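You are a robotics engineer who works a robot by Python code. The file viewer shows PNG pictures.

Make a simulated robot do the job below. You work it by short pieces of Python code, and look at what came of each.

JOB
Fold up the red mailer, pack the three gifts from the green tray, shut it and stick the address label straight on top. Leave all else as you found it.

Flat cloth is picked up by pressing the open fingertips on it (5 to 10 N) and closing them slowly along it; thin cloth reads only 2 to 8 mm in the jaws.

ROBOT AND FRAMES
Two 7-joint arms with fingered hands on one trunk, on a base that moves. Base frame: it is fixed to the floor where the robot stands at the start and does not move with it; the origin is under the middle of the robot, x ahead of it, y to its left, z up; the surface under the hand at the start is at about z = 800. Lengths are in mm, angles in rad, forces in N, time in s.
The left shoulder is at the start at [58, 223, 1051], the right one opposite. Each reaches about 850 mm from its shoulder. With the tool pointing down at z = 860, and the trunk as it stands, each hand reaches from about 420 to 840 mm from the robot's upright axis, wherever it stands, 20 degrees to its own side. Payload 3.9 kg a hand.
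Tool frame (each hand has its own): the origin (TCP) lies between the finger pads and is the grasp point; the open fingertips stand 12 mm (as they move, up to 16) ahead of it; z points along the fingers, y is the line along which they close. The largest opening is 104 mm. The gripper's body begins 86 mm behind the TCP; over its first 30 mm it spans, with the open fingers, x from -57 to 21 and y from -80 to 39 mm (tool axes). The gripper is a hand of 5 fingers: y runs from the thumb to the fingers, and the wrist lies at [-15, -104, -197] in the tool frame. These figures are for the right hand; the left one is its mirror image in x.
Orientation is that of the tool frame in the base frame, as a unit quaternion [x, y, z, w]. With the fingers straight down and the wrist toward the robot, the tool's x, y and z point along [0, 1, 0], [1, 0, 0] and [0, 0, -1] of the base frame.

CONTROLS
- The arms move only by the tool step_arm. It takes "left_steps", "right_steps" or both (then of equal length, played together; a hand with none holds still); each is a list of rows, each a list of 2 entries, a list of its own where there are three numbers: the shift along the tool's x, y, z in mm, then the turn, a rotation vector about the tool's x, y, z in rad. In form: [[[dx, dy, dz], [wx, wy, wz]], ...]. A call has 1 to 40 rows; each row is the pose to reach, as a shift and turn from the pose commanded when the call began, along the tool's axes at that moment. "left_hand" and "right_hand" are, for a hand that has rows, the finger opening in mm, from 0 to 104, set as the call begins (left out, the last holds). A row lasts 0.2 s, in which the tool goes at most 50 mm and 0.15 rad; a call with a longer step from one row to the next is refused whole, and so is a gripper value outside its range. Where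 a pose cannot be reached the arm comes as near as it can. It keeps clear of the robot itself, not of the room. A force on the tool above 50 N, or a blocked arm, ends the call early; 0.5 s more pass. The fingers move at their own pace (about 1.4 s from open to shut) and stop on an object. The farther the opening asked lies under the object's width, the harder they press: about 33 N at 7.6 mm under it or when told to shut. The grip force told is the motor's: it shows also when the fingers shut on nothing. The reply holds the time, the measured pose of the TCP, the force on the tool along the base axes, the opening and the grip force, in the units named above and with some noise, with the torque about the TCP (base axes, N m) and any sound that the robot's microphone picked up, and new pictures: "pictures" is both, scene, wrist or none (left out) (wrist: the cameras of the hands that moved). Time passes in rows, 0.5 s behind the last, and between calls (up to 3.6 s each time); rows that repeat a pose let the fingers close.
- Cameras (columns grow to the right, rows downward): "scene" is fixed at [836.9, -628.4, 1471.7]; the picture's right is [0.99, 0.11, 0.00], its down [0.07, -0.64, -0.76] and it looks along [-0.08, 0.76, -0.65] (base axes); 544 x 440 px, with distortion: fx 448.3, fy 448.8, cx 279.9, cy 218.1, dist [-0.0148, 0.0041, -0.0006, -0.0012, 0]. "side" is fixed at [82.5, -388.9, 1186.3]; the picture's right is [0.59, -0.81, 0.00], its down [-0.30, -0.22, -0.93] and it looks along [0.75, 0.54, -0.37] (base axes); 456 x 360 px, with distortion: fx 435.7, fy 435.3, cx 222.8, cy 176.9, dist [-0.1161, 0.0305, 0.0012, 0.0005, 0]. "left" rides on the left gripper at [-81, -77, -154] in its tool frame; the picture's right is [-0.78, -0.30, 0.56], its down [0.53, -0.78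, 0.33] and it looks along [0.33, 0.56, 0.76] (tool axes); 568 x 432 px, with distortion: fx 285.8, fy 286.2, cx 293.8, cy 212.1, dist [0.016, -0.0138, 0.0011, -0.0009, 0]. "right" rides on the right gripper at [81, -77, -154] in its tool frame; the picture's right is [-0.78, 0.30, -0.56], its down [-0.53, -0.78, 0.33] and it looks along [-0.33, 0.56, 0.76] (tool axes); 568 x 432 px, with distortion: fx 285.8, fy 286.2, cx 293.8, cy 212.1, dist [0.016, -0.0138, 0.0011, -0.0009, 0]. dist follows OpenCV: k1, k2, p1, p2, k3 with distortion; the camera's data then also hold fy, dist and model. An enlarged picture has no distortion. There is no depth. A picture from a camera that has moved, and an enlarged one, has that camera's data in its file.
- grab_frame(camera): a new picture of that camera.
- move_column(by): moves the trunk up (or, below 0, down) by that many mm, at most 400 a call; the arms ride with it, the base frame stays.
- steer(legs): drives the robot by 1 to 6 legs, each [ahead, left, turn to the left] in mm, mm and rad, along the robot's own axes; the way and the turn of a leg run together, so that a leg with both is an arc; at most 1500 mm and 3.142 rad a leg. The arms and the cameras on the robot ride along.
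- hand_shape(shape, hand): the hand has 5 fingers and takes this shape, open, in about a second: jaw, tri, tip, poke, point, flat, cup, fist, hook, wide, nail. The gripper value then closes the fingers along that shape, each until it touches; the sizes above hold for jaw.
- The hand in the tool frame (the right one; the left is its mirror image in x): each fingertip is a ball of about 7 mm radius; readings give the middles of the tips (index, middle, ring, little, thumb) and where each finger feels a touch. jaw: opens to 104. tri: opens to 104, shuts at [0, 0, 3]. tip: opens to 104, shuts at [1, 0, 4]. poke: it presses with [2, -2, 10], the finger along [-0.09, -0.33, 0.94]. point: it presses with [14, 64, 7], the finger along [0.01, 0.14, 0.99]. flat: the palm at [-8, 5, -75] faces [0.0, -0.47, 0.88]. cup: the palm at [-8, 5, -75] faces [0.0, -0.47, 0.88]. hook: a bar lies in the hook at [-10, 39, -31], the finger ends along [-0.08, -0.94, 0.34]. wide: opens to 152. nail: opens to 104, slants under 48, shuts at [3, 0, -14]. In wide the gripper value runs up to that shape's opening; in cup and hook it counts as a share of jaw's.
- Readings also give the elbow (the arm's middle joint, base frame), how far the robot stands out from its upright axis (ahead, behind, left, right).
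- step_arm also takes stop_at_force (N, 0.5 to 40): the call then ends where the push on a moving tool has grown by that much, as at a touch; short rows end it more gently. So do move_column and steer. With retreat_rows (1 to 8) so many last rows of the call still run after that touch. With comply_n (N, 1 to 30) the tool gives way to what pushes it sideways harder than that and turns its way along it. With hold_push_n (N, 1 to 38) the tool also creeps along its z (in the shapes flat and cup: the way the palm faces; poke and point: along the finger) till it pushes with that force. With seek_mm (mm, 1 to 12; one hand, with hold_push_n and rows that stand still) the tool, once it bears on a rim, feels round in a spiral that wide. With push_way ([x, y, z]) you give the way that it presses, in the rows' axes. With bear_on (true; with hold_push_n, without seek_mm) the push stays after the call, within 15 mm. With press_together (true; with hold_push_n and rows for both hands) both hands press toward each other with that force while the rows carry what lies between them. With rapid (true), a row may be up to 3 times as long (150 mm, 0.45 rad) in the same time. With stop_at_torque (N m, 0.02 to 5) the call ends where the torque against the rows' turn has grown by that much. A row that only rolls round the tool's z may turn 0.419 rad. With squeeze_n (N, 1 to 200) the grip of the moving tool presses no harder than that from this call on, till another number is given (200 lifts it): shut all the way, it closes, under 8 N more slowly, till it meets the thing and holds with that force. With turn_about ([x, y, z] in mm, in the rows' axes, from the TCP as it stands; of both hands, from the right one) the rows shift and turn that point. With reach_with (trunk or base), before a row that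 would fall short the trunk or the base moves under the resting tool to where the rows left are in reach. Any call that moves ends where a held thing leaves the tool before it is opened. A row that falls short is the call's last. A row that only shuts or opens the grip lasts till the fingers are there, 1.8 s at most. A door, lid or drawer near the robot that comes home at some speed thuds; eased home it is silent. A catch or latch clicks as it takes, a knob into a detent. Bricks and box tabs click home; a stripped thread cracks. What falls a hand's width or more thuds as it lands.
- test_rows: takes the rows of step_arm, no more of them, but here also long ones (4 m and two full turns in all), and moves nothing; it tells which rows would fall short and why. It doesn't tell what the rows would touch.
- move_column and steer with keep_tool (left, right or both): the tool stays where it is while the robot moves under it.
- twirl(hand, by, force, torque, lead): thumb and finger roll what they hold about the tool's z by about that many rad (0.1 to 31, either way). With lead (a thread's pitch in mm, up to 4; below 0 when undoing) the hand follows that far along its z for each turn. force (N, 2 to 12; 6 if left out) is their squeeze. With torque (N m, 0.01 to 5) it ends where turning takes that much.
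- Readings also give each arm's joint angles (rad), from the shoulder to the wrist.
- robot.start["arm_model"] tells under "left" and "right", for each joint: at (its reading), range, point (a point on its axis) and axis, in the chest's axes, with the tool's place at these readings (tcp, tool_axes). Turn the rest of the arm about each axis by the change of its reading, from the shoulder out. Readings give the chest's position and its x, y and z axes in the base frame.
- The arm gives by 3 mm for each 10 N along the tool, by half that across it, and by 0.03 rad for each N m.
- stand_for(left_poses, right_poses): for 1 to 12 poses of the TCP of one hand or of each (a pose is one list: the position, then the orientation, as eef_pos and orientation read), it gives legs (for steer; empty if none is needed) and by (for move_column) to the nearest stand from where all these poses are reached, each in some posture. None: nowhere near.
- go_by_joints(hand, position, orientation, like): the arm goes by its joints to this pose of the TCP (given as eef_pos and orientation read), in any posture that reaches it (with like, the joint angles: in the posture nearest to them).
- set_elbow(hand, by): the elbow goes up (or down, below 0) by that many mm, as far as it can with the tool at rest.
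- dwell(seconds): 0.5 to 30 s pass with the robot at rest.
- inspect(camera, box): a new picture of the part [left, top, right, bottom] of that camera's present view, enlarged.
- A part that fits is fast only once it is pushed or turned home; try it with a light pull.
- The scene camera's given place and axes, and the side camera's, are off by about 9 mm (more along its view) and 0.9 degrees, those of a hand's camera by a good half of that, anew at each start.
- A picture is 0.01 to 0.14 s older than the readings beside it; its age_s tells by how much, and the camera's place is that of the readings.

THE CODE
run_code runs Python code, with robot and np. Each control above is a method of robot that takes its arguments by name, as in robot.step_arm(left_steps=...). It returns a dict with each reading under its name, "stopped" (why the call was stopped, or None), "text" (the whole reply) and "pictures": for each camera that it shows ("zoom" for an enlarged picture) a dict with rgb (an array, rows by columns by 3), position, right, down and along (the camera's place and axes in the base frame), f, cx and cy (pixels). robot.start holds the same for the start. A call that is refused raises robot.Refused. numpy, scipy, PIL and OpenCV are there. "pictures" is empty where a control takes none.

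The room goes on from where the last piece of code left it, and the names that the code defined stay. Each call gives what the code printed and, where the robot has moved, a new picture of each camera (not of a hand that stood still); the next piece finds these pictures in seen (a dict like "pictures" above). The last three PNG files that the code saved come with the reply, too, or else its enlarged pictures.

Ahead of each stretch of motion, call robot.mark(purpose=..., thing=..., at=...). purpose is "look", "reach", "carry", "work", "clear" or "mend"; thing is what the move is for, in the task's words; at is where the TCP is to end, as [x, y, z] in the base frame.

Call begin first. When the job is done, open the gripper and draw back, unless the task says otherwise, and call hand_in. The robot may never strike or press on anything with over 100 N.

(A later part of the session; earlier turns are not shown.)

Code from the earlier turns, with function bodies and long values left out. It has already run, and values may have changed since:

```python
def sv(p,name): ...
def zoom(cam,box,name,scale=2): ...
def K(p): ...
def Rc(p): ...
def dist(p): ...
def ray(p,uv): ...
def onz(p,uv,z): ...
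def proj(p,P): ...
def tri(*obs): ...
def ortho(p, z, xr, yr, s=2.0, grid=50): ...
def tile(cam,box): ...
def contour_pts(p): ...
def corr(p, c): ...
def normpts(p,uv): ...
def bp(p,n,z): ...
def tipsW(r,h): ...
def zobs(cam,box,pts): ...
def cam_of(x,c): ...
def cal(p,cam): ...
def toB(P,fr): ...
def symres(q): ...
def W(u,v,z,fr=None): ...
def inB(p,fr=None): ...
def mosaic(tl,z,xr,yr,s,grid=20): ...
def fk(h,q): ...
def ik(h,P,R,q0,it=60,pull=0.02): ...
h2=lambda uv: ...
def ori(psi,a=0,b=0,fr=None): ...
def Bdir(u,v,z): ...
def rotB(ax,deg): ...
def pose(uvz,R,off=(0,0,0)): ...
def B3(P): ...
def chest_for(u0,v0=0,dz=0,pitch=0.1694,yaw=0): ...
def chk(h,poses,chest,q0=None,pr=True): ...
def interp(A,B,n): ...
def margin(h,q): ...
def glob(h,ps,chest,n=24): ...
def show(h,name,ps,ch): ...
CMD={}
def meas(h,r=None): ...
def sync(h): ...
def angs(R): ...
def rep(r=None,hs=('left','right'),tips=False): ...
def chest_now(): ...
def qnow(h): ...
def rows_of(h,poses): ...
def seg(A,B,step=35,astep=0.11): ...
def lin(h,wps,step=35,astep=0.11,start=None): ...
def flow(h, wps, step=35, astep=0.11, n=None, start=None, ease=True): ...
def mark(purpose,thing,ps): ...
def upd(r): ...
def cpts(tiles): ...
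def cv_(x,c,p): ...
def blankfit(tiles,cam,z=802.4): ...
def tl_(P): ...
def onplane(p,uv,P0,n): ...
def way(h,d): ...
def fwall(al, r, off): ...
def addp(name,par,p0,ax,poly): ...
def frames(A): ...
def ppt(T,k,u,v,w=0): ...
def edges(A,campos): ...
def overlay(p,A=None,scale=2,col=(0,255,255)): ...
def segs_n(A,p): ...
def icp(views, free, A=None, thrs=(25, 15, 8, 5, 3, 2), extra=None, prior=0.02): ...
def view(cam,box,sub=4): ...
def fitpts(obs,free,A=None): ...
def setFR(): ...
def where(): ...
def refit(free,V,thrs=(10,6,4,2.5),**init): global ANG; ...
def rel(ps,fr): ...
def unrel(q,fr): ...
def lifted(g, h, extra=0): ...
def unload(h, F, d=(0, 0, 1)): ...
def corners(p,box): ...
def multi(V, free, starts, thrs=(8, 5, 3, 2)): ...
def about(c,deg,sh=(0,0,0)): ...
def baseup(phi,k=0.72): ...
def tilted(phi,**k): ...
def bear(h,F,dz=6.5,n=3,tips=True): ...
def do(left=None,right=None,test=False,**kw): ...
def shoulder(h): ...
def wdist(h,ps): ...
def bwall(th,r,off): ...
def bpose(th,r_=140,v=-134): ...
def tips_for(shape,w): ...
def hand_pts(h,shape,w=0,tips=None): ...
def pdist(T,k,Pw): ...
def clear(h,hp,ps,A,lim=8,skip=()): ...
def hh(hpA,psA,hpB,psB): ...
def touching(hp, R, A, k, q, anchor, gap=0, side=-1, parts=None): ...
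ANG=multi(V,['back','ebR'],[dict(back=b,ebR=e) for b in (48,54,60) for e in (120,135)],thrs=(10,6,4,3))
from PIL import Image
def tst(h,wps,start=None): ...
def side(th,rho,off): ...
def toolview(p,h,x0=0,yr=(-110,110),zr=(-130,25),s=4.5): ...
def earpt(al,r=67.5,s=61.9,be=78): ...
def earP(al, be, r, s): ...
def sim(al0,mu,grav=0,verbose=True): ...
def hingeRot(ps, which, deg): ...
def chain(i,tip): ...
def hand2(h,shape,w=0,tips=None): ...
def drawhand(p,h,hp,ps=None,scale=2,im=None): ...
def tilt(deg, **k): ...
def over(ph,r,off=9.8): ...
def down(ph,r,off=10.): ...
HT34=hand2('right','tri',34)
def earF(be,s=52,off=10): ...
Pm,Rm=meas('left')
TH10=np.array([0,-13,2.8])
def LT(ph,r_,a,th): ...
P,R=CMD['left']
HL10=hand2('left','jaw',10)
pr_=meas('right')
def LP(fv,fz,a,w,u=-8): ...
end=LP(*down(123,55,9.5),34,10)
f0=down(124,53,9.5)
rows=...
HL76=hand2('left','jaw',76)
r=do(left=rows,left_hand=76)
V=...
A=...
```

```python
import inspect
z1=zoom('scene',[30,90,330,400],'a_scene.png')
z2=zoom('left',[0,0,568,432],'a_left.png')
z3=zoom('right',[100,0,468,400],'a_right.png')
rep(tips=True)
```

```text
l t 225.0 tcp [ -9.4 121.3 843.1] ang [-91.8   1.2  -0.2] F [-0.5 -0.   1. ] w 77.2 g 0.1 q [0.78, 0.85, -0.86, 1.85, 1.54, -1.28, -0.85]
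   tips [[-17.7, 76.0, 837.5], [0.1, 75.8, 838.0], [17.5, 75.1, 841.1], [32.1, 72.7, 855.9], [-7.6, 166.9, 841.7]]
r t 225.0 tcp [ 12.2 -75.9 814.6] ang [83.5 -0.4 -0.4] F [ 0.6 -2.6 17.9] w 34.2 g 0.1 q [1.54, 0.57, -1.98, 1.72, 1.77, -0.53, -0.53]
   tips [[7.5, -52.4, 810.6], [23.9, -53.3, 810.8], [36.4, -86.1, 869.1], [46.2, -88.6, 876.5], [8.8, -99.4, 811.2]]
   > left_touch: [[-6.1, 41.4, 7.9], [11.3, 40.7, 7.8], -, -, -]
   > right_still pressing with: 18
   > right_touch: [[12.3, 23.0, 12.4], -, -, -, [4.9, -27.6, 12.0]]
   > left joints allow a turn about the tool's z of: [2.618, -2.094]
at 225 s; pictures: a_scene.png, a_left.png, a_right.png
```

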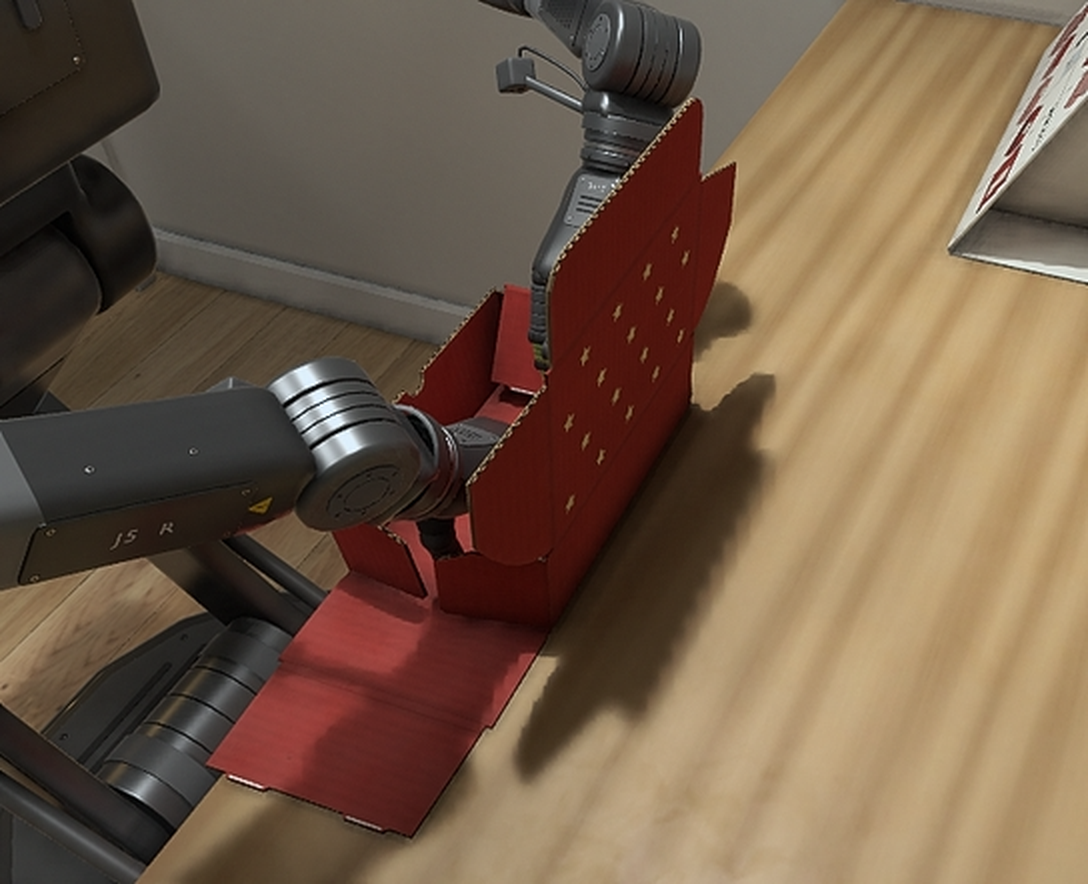

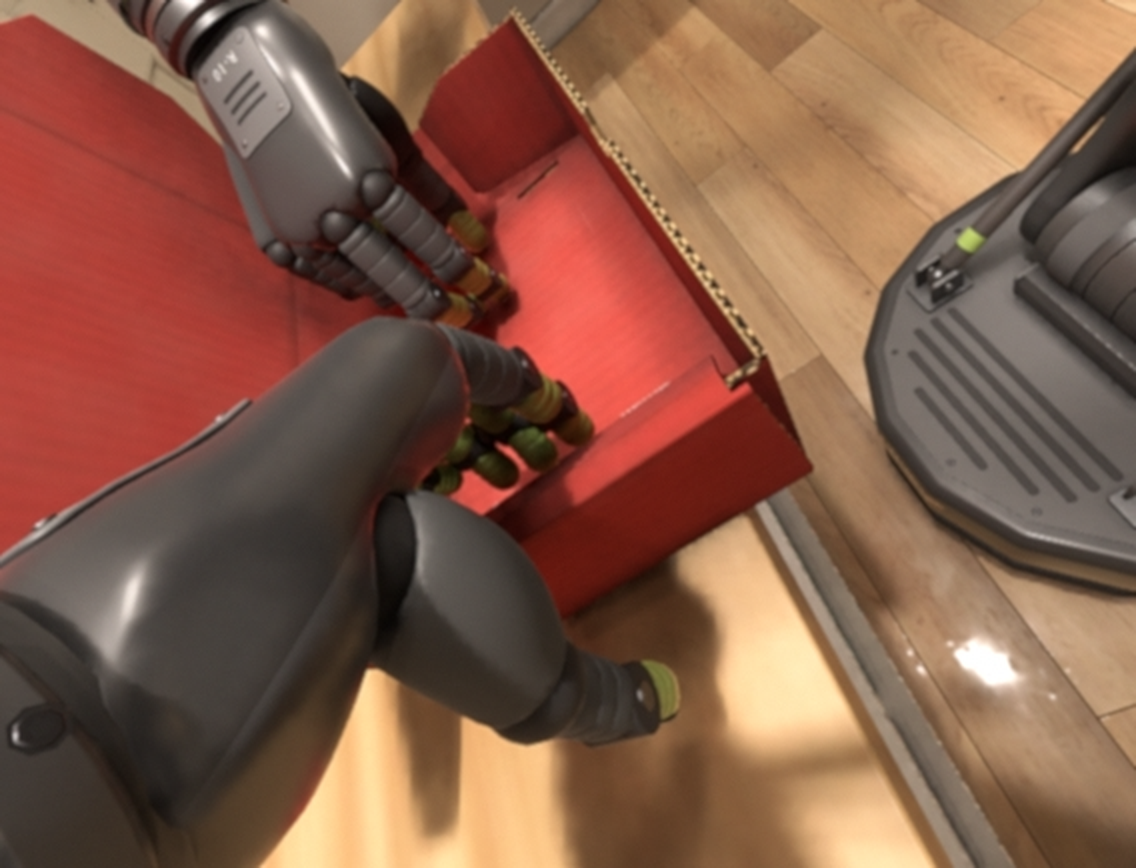

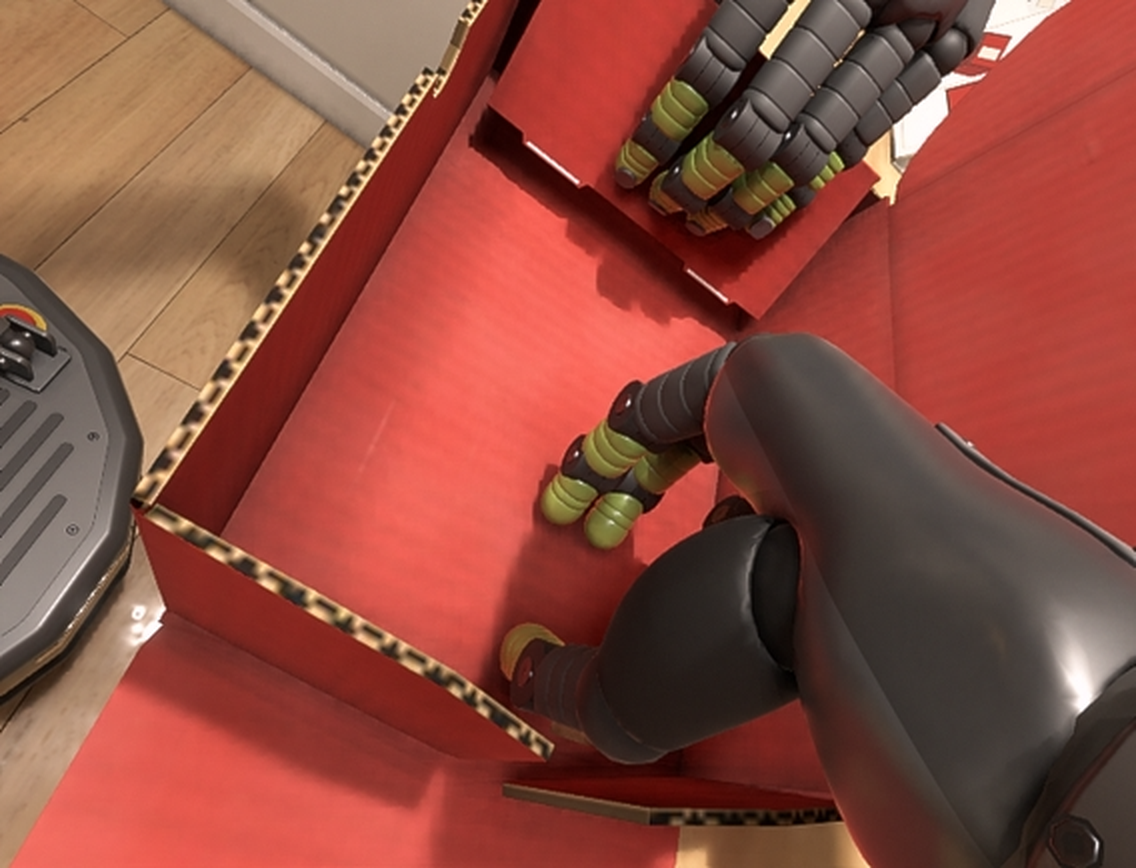

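```python
tgt=pose((-9,118,832),(-92,0.5))
print(clear('left',hand2('left','jaw',10),tgt,ANG,lim=6,skip=('innL','outL','strL','efL','ebL')))
mark('work','left side flap: tabs into slots',tgt)
rows=flow('left',[tgt],n=6)+[tgt]*6
r=do(left=rows,left_hand=0,squeeze_n=32,quiet=True)
rep(tips=True)
z3=zoom('right',[100,0,468,300],'a_right.png')
z2=zoom('left',[200,80,480,340],'a_left.png')
```

```text
[]
l t 228.0 tcp [ -9.1 116.5 830.4] ang [-91.9   0.3  -0.3] F [-0.7 -1.   0.8] w 63.9 g 0.2 q [0.75, 0.84, -0.87, 1.83, 1.53, -1.26, -0.87]
   tips [[-16.7, 63.3, 825.8], [0.1, 70.5, 826.1], [17.3, 73.4, 829.9], [32.0, 71.7, 843.2], [-8.6, 141.9, 827.7]]
r t 228.0 tcp [ 10.7 -74.3 815. ] ang [83.3 -0.1 -0.5] F [-1.5 -0.6 17.5] w 34.5 g 0.0 q [1.55, 0.57, -1.98, 1.72, 1.77, -0.53, -0.52]
   tips [[4.5, -48.8, 810.8], [22.4, -51.7, 811.1], [34.9, -84.2, 869.6], [44.7, -86.7, 877.0], [7.4, -99.1, 811.8]]
   > left_mean force: [-0.15, -0.38, 1.02]
   > left_touch: [-, [10.7, 39.8, 7.9], [28.2, 36.9, 4.2], -, -]
   > right_mean force: [-1.07, -0.43, 17.98]
   > right_still pressing with: 18
   > right_touch: [[11.3, 24.7, 12.0], -, -, -, [4.3, -28.2, 12.6]]
   > left joints allow a turn about the tool's z of: [2.618, -2.094]
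at 229 s; pictures: scene, left, side, a_right.png, a_left.png
```

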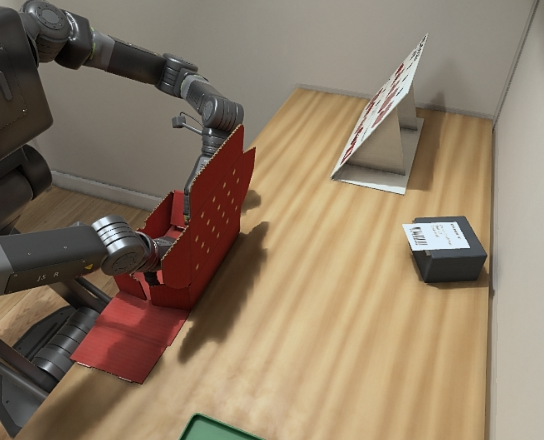

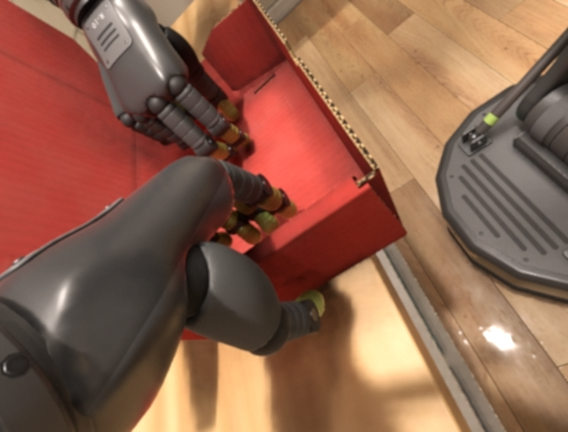

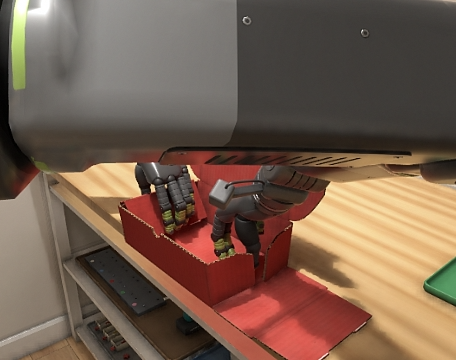

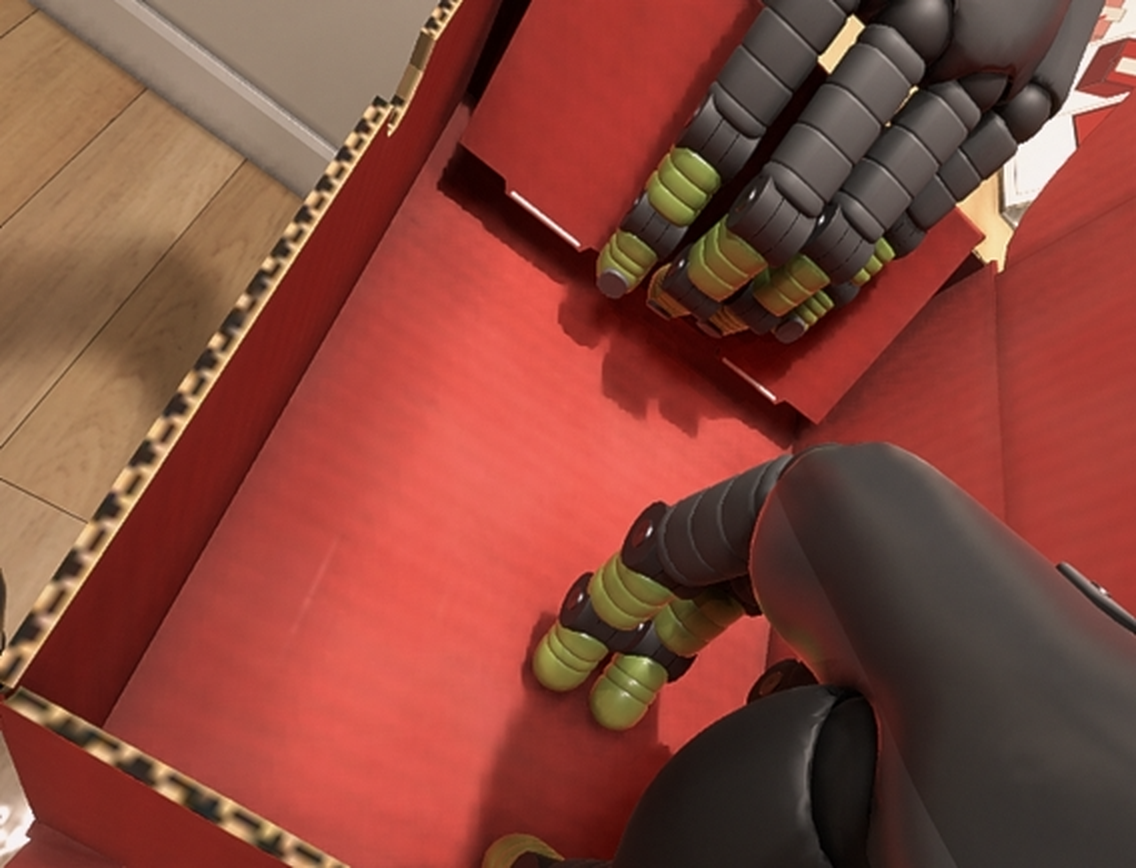

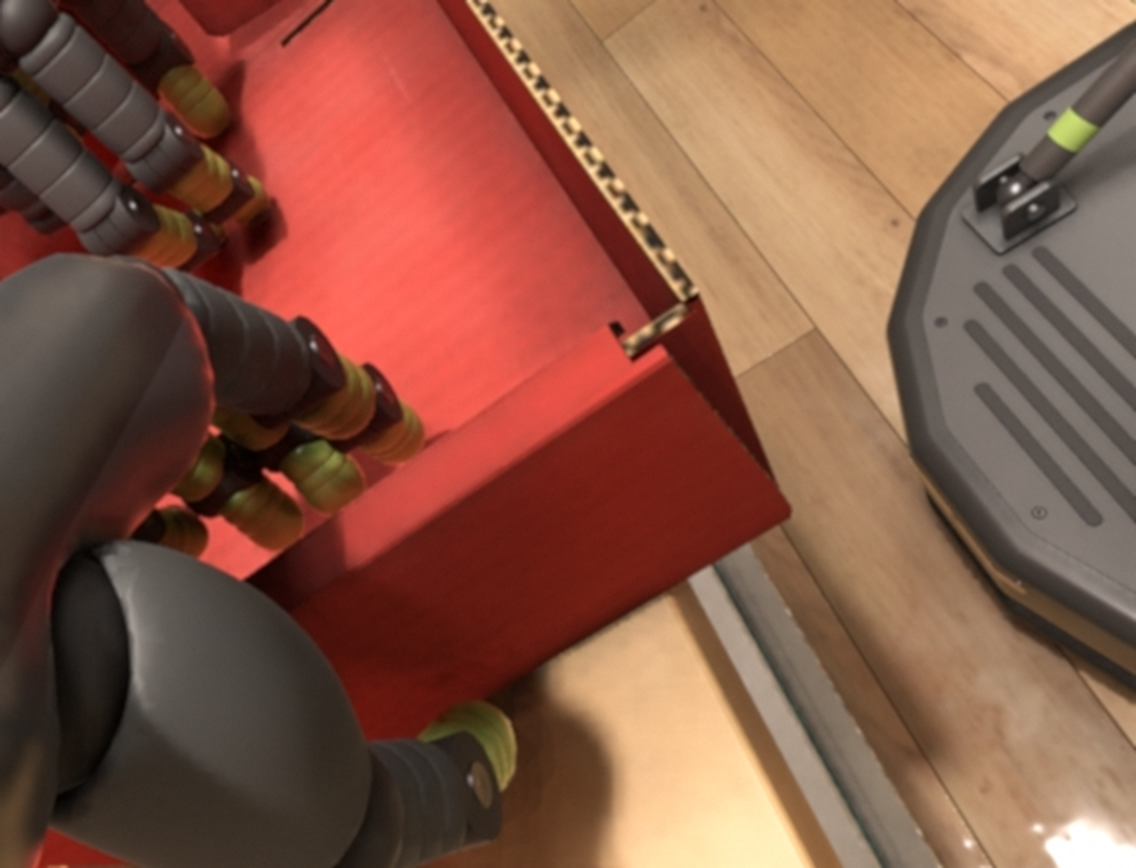

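```python
r=upd(robot.dwell(seconds=1.0)); rep(tips=True)
z3=zoom('right',[100,0,468,300],'a_right.png')
z2=zoom('left',[200,80,480,340],'a_left.png')
```

```text
l t 232.0 tcp [ -9.2 116.4 830.1] ang [-91.9   0.3  -0.3] F [ 0.5 -1.2 -0.8] w 57.5 g 5.1 q [0.75, 0.84, -0.87, 1.83, 1.53, -1.26, -0.87]
   tips [[-17.2, 69.4, 824.2], [0.0, 72.7, 826.3], [17.4, 71.1, 828.2], [31.9, 71.7, 842.9], [-10.7, 135.7, 827.7]]
r t 232.0 tcp [ 10.1 -74.  814.9] ang [83.2  0.1 -0.4] F [-1.9  0.7 17.3] w 35.3 g 0.1 q [1.55, 0.57, -1.99, 1.73, 1.76, -0.53, -0.51]
   tips [[4.0, -48.5, 810.6], [21.8, -51.4, 810.9], [34.3, -83.8, 869.5], [44.2, -86.2, 876.8], [6.7, -98.8, 811.7]]
   > left_mean force: [-0.13, -1.77, 0.26]
   > left_touch: [-, [11.2, 38.6, 6.7], -, -, -]
   > right_mean force: [-1.74, 1.33, 17.92]
   > right_still pressing with: 18
   > right_touch: [[12.1, 24.6, 11.9], [-12.8, 22.4, 11.6], -, -, [3.6, -27.6, 12.6]]
at 233 s; pictures: scene, left, side, a_right.png, a_left.png
```

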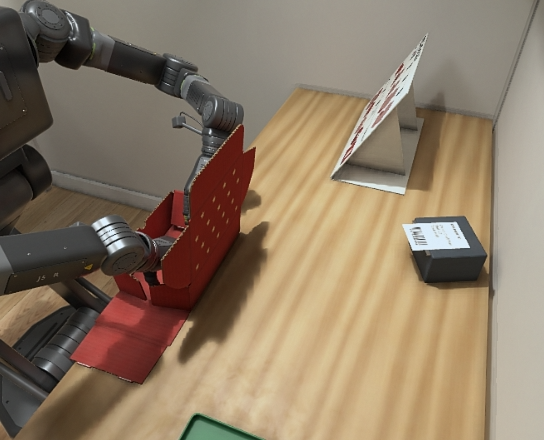

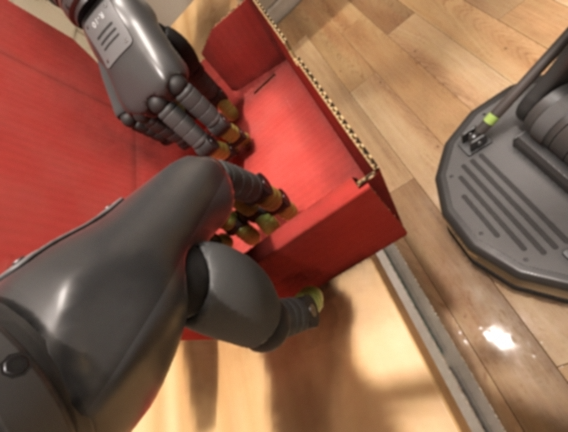

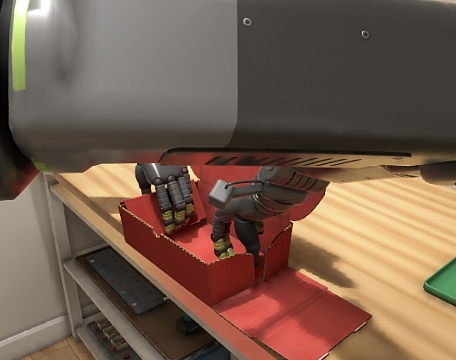

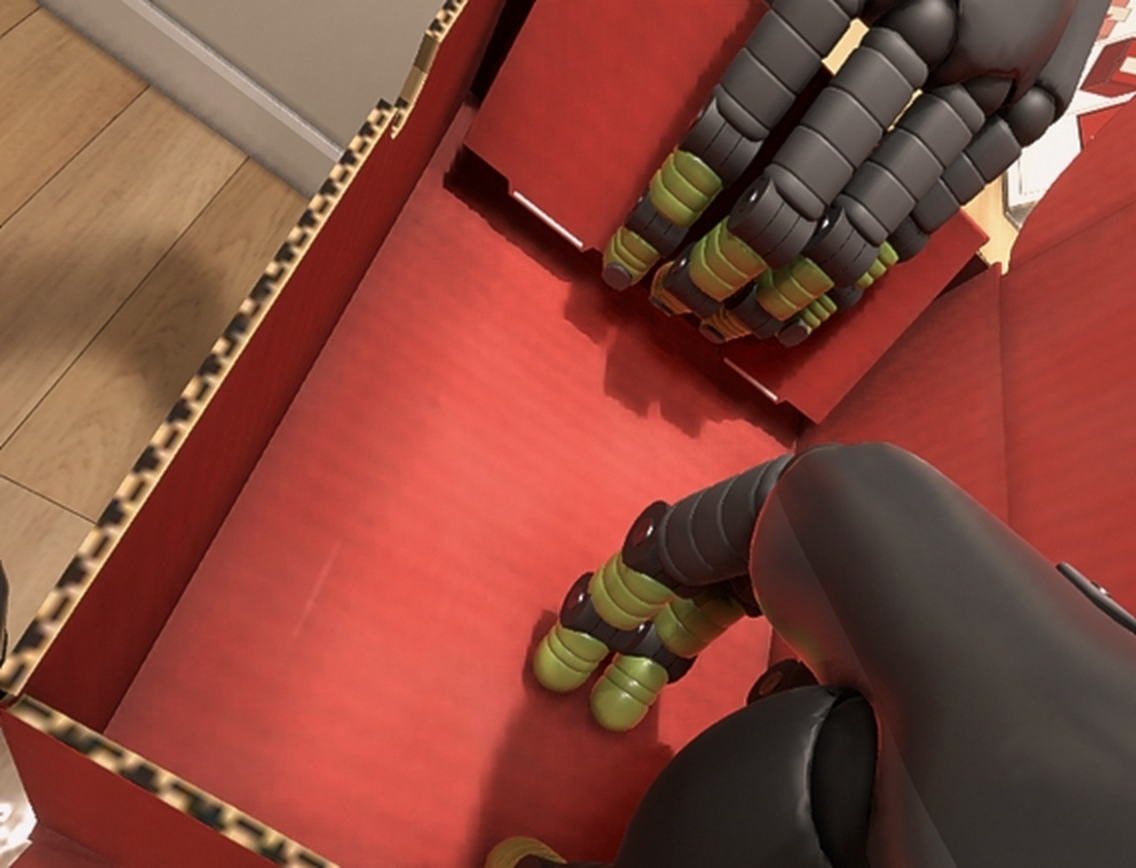

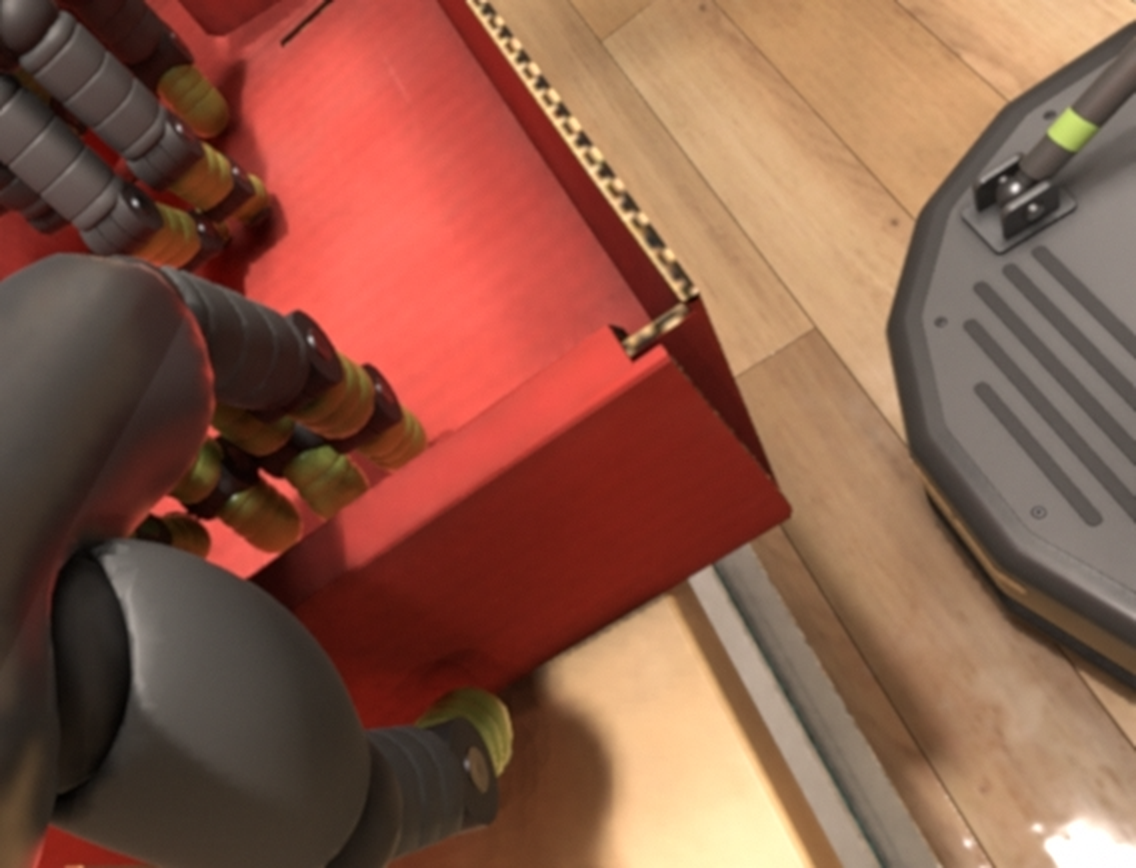

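```python
tgt=pose((-9,112.5,832),(-92,0.5))
mark('work','left side flap: tabs into slots',tgt)
rows=flow('left',[tgt],n=3)+[tgt]*6
r=do(left=rows,quiet=True)
rep(tips=True)
z3=zoom('right',[100,0,468,300],'a_right.png')
z2=zoom('left',[200,80,480,340],'a_left.png')
```

```text
l t 235.5 tcp [ -9.7 116.1 828.3] ang [-91.8   0.5  -0.3] F [0.3 8.  0.7] w 40.9 g 17.1 q [0.75, 0.83, -0.87, 1.83, 1.52, -1.26, -0.86]
   tips [[-17.2, 81.6, 823.1], [-0.3, 81.8, 823.5], [16.7, 77.7, 828.0], [32.6, 73.7, 839.4], [-9.8, 128.3, 827.3]]
r t 235.5 tcp [  9.7 -74.3 815.2] ang [83.3  0.1 -0.4] F [-2.7 -1.7 19.6] w 33.1 g 0.0 q [1.55, 0.57, -1.99, 1.73, 1.76, -0.53, -0.52]
   tips [[5.0, -50.0, 811.1], [21.4, -51.7, 811.2], [34.0, -84.0, 869.8], [43.8, -86.4, 877.1], [8.3, -99.7, 812.1]]
   > left_mean force: [0.76, 2.45, 0.06]
   > left_touch: [[-6.0, 29.2, 6.6], [10.8, 28.1, 6.7], -, -, [0.1, -6.8, 1.0]]
   > right_mean force: [-1.61, -0.27, 17.75]
   > right_still pressing with: 18
   > right_touch: [[11.4, 25.0, 11.8], -, -, -, [2.7, -28.3, 11.6]]
   > left joints allow a turn about the tool's z of: [2.618, -2.094]
at 236 s; pictures: scene, left, side, a_right.png, a_left.png
```

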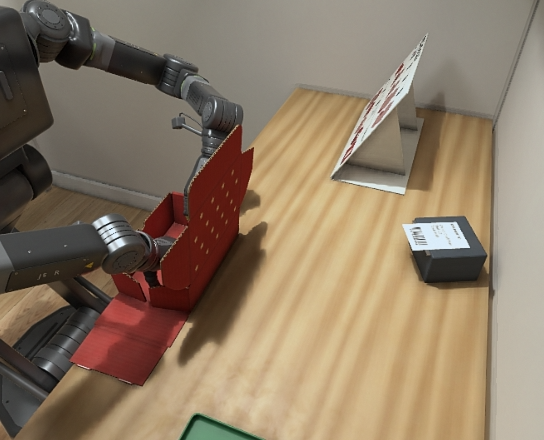

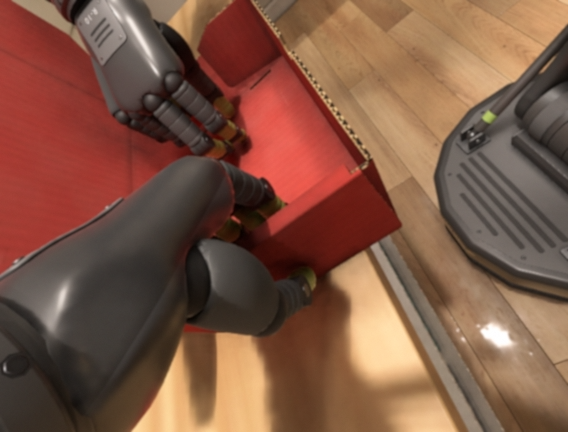

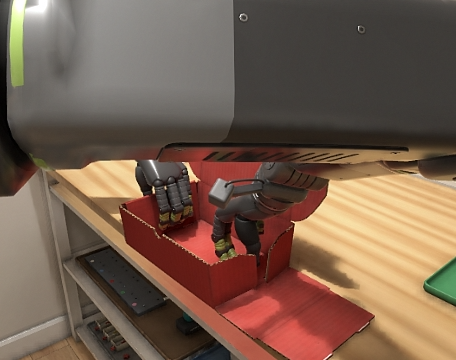

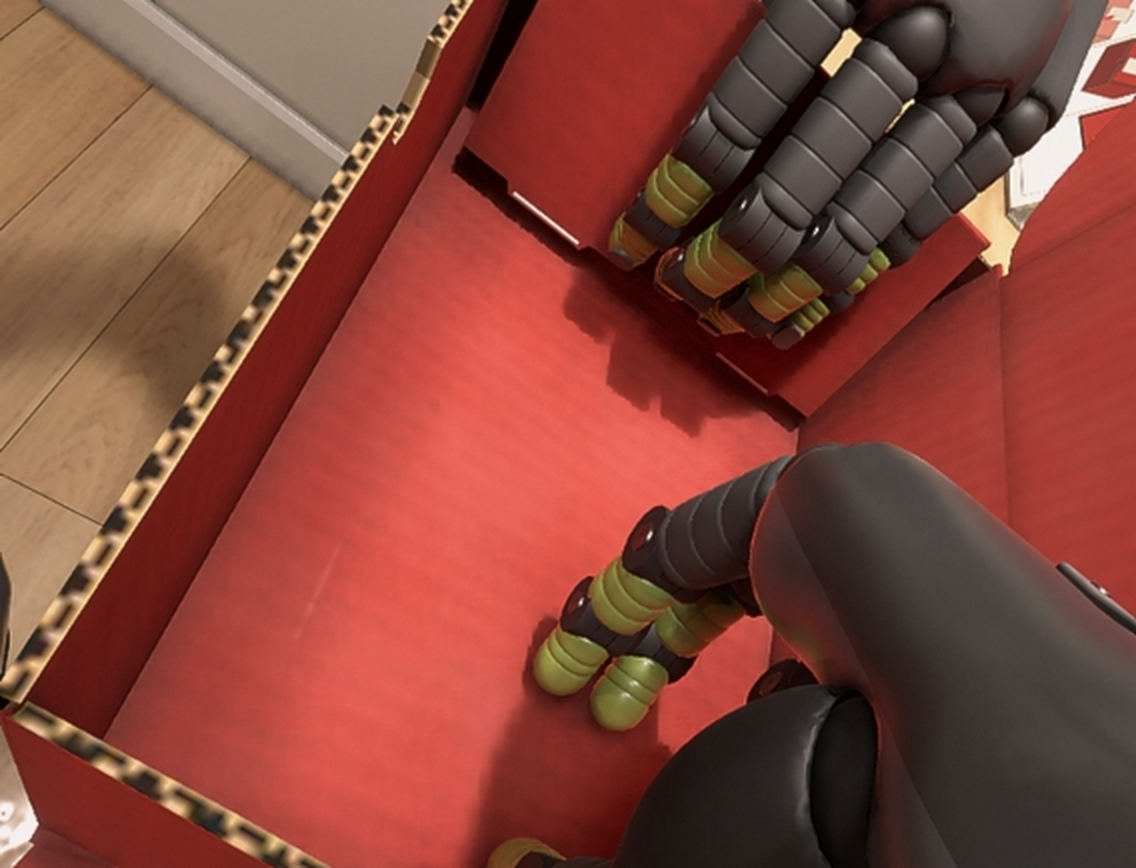

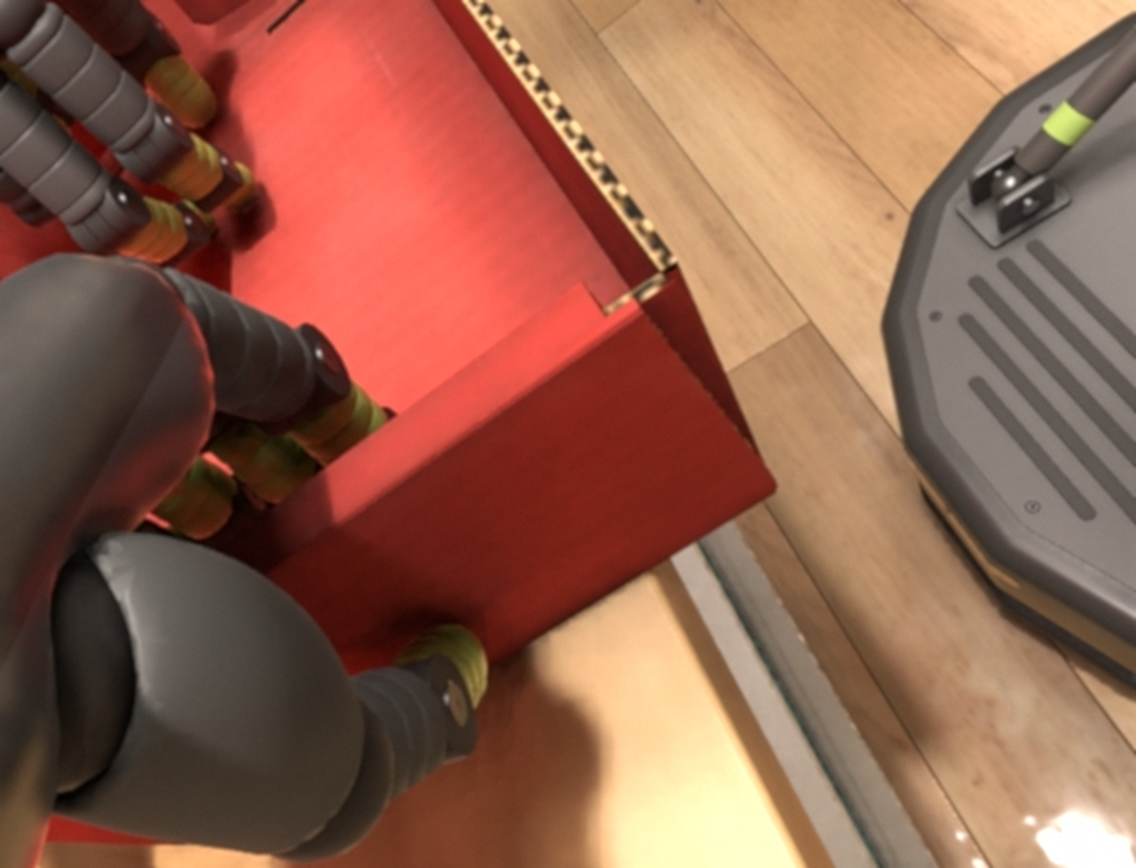

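```python
r=upd(robot.dwell(seconds=1.0)); rep(tips=True)
z3=zoom('right',[200,0,468,220],'a_right.png')
z2=zoom('left',[200,80,480,340],'a_left.png')
```

```text
l t 237.3 tcp [-10.5 118.9 828.1] ang [-91.9   0.8  -0.3] F [ 0.3 15.4 -0.1] w 23.8 g 31.8 q [0.75, 0.84, -0.87, 1.83, 1.52, -1.26, -0.86]
   tips [[-17.7, 95.8, 824.1], [0.1, 94.9, 823.9], [16.4, 94.7, 828.8], [31.8, 76.4, 839.0], [-11.6, 123.1, 827.4]]
r t 237.3 tcp [ 10.7 -75.4 814.3] ang [83.7  0.3 -0.4] F [-0.2 -7.2 19.7] w 34.6 g 0.0 q [1.55, 0.57, -1.98, 1.72, 1.77, -0.54, -0.53]
   tips [[4.6, -52.8, 810.5], [22.3, -52.7, 810.2], [35.0, -84.7, 868.9], [44.9, -87.1, 876.3], [9.0, -101.5, 812.1]]
   > left_mean force: [2.58, 13.58, 0.23]
   > left_touch: [[-5.3, 19.5, 4.2], [11.1, 17.8, 3.7], [26.9, 17.0, -0.7], -, [-1.0, 0.7, 0.5]]
   > right_mean force: [-1.59, -5.2, 18.72]
   > right_still pressing with: 18
   > right_touch: [[11.8, 23.3, 10.7], [-11.7, 22.2, 12.5], -, -, [2.9, -28.7, 12.2]]
at 238 s; pictures: scene, left, side, a_right.png, a_left.png
```

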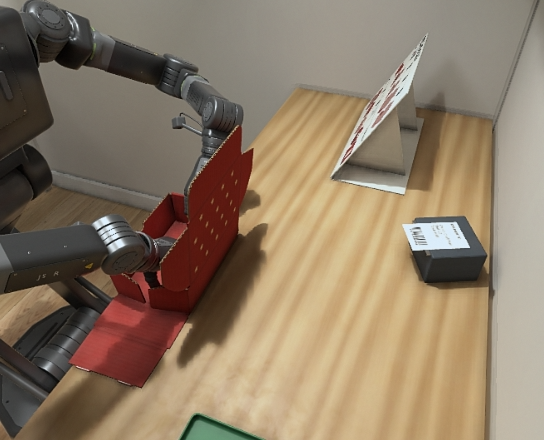

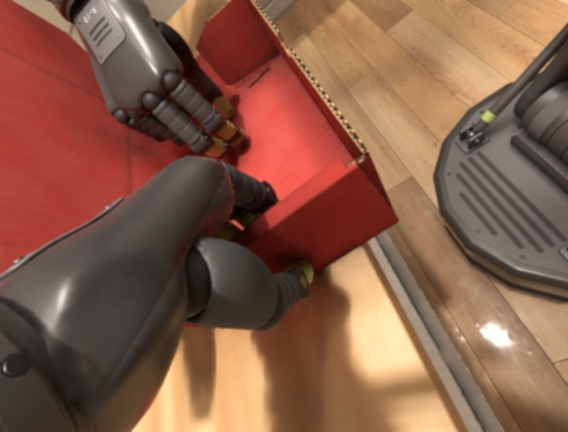

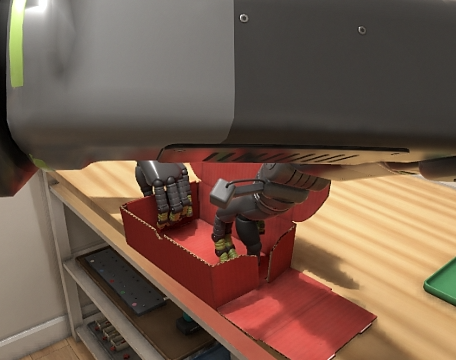

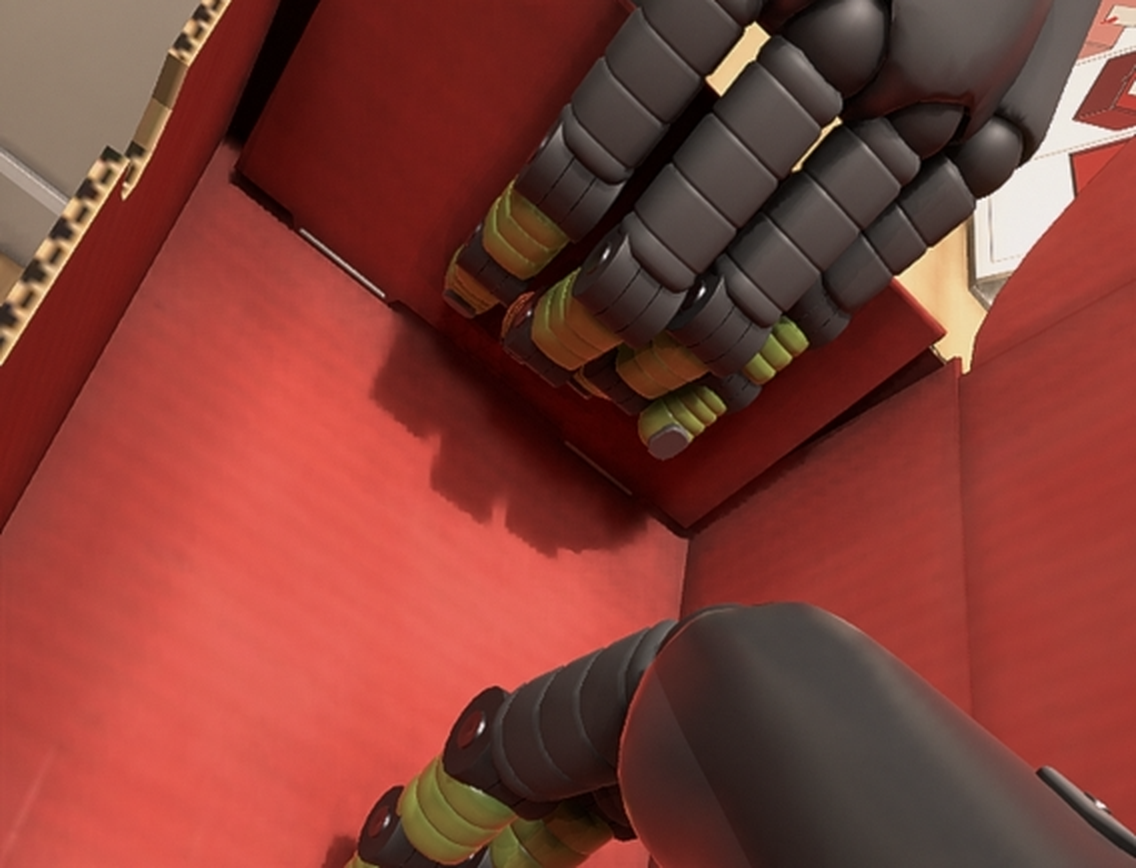

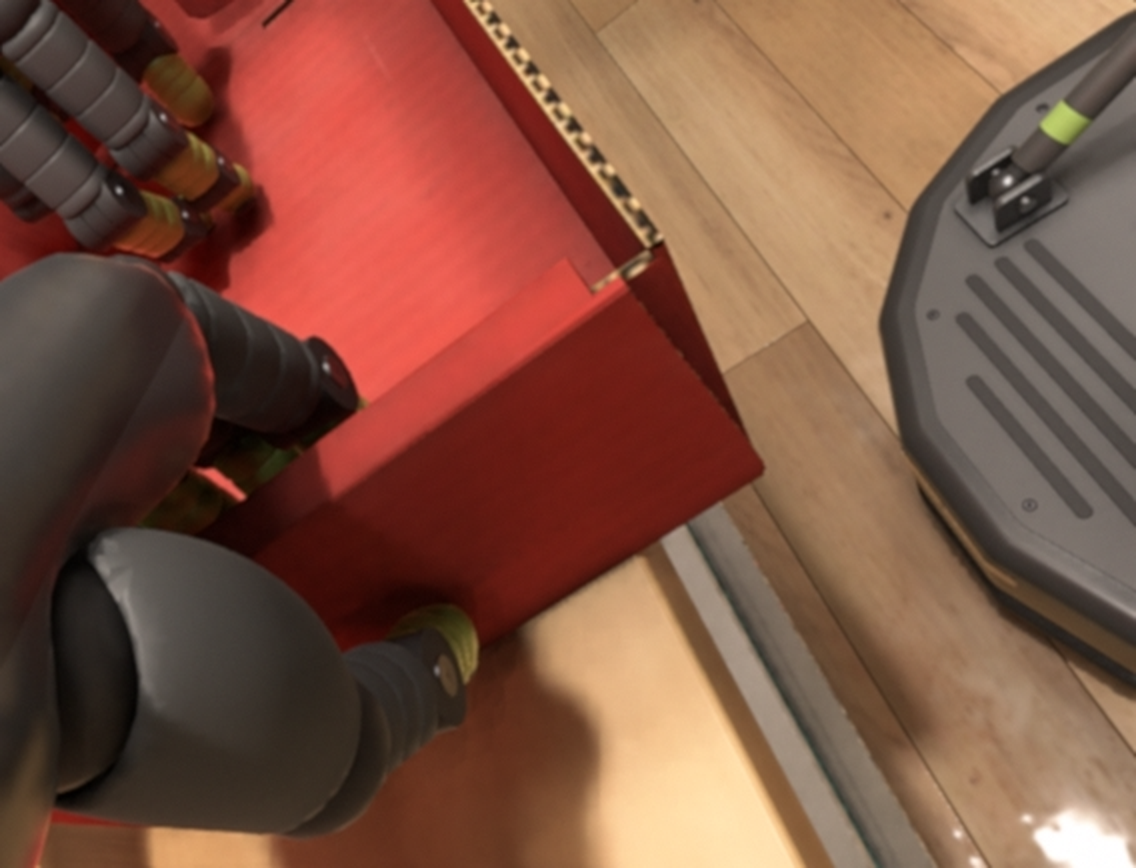

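```python
tgt=pose((-9.5,121,830.5),(-92,0.5))
mark('work','left side flap: tabs into slots',tgt)
rows=flow('left',[tgt],n=4)+[tgt]*3
r=do(left=rows,quiet=True)
rep(tips=True)
z3=zoom('right',[200,0,468,220],'a_right.png')
z2=zoom('left',[200,80,480,340],'a_left.png')
```

```text
l t 239.8 tcp [ -9.8 118.8 827.7] ang [-92.1   0.3  -0.3] F [-0.7  1.9 -0.3] w 15.3 g 31.6 q [0.74, 0.85, -0.87, 1.83, 1.54, -1.25, -0.88]
   tips [[-16.1, 97.6, 825.4], [1.8, 97.8, 825.0], [15.9, 96.5, 829.2], [31.7, 78.3, 838.2], [-10.9, 115.7, 827.7]]
r t 239.8 tcp [ 11.  -75.9 815.5] ang [83.4 -0.2 -0.4] F [ 1.  -2.5 18.8] w 33.6 g 0.1 q [1.54, 0.57, -1.98, 1.72, 1.77, -0.53, -0.53]
   tips [[5.1, -51.8, 812.4], [22.7, -53.3, 811.6], [35.2, -85.8, 870.1], [45.1, -88.3, 877.4], [7.4, -97.5, 814.0]]
   > left_mean force: [0.3, 2.22, 0.36]
   > left_touch: [[-6.3, 17.8, 3.8], [10.8, 17.1, 3.4], [26.5, 15.5, -1.2], -, [-1.2, 8.1, 0.0]]
   > right_mean force: [0.44, -3.63, 17.44]
   > right_still pressing with: 18
   > right_touch: [[11.6, 24.2, 11.7], [-13.4, 22.0, 12.5], -, -, [5.0, -24.4, 12.2]]
   > left joints allow a turn about the tool's z of: [2.618, -2.094]
at 240 s; pictures: scene, left, side, a_right.png, a_left.png
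```

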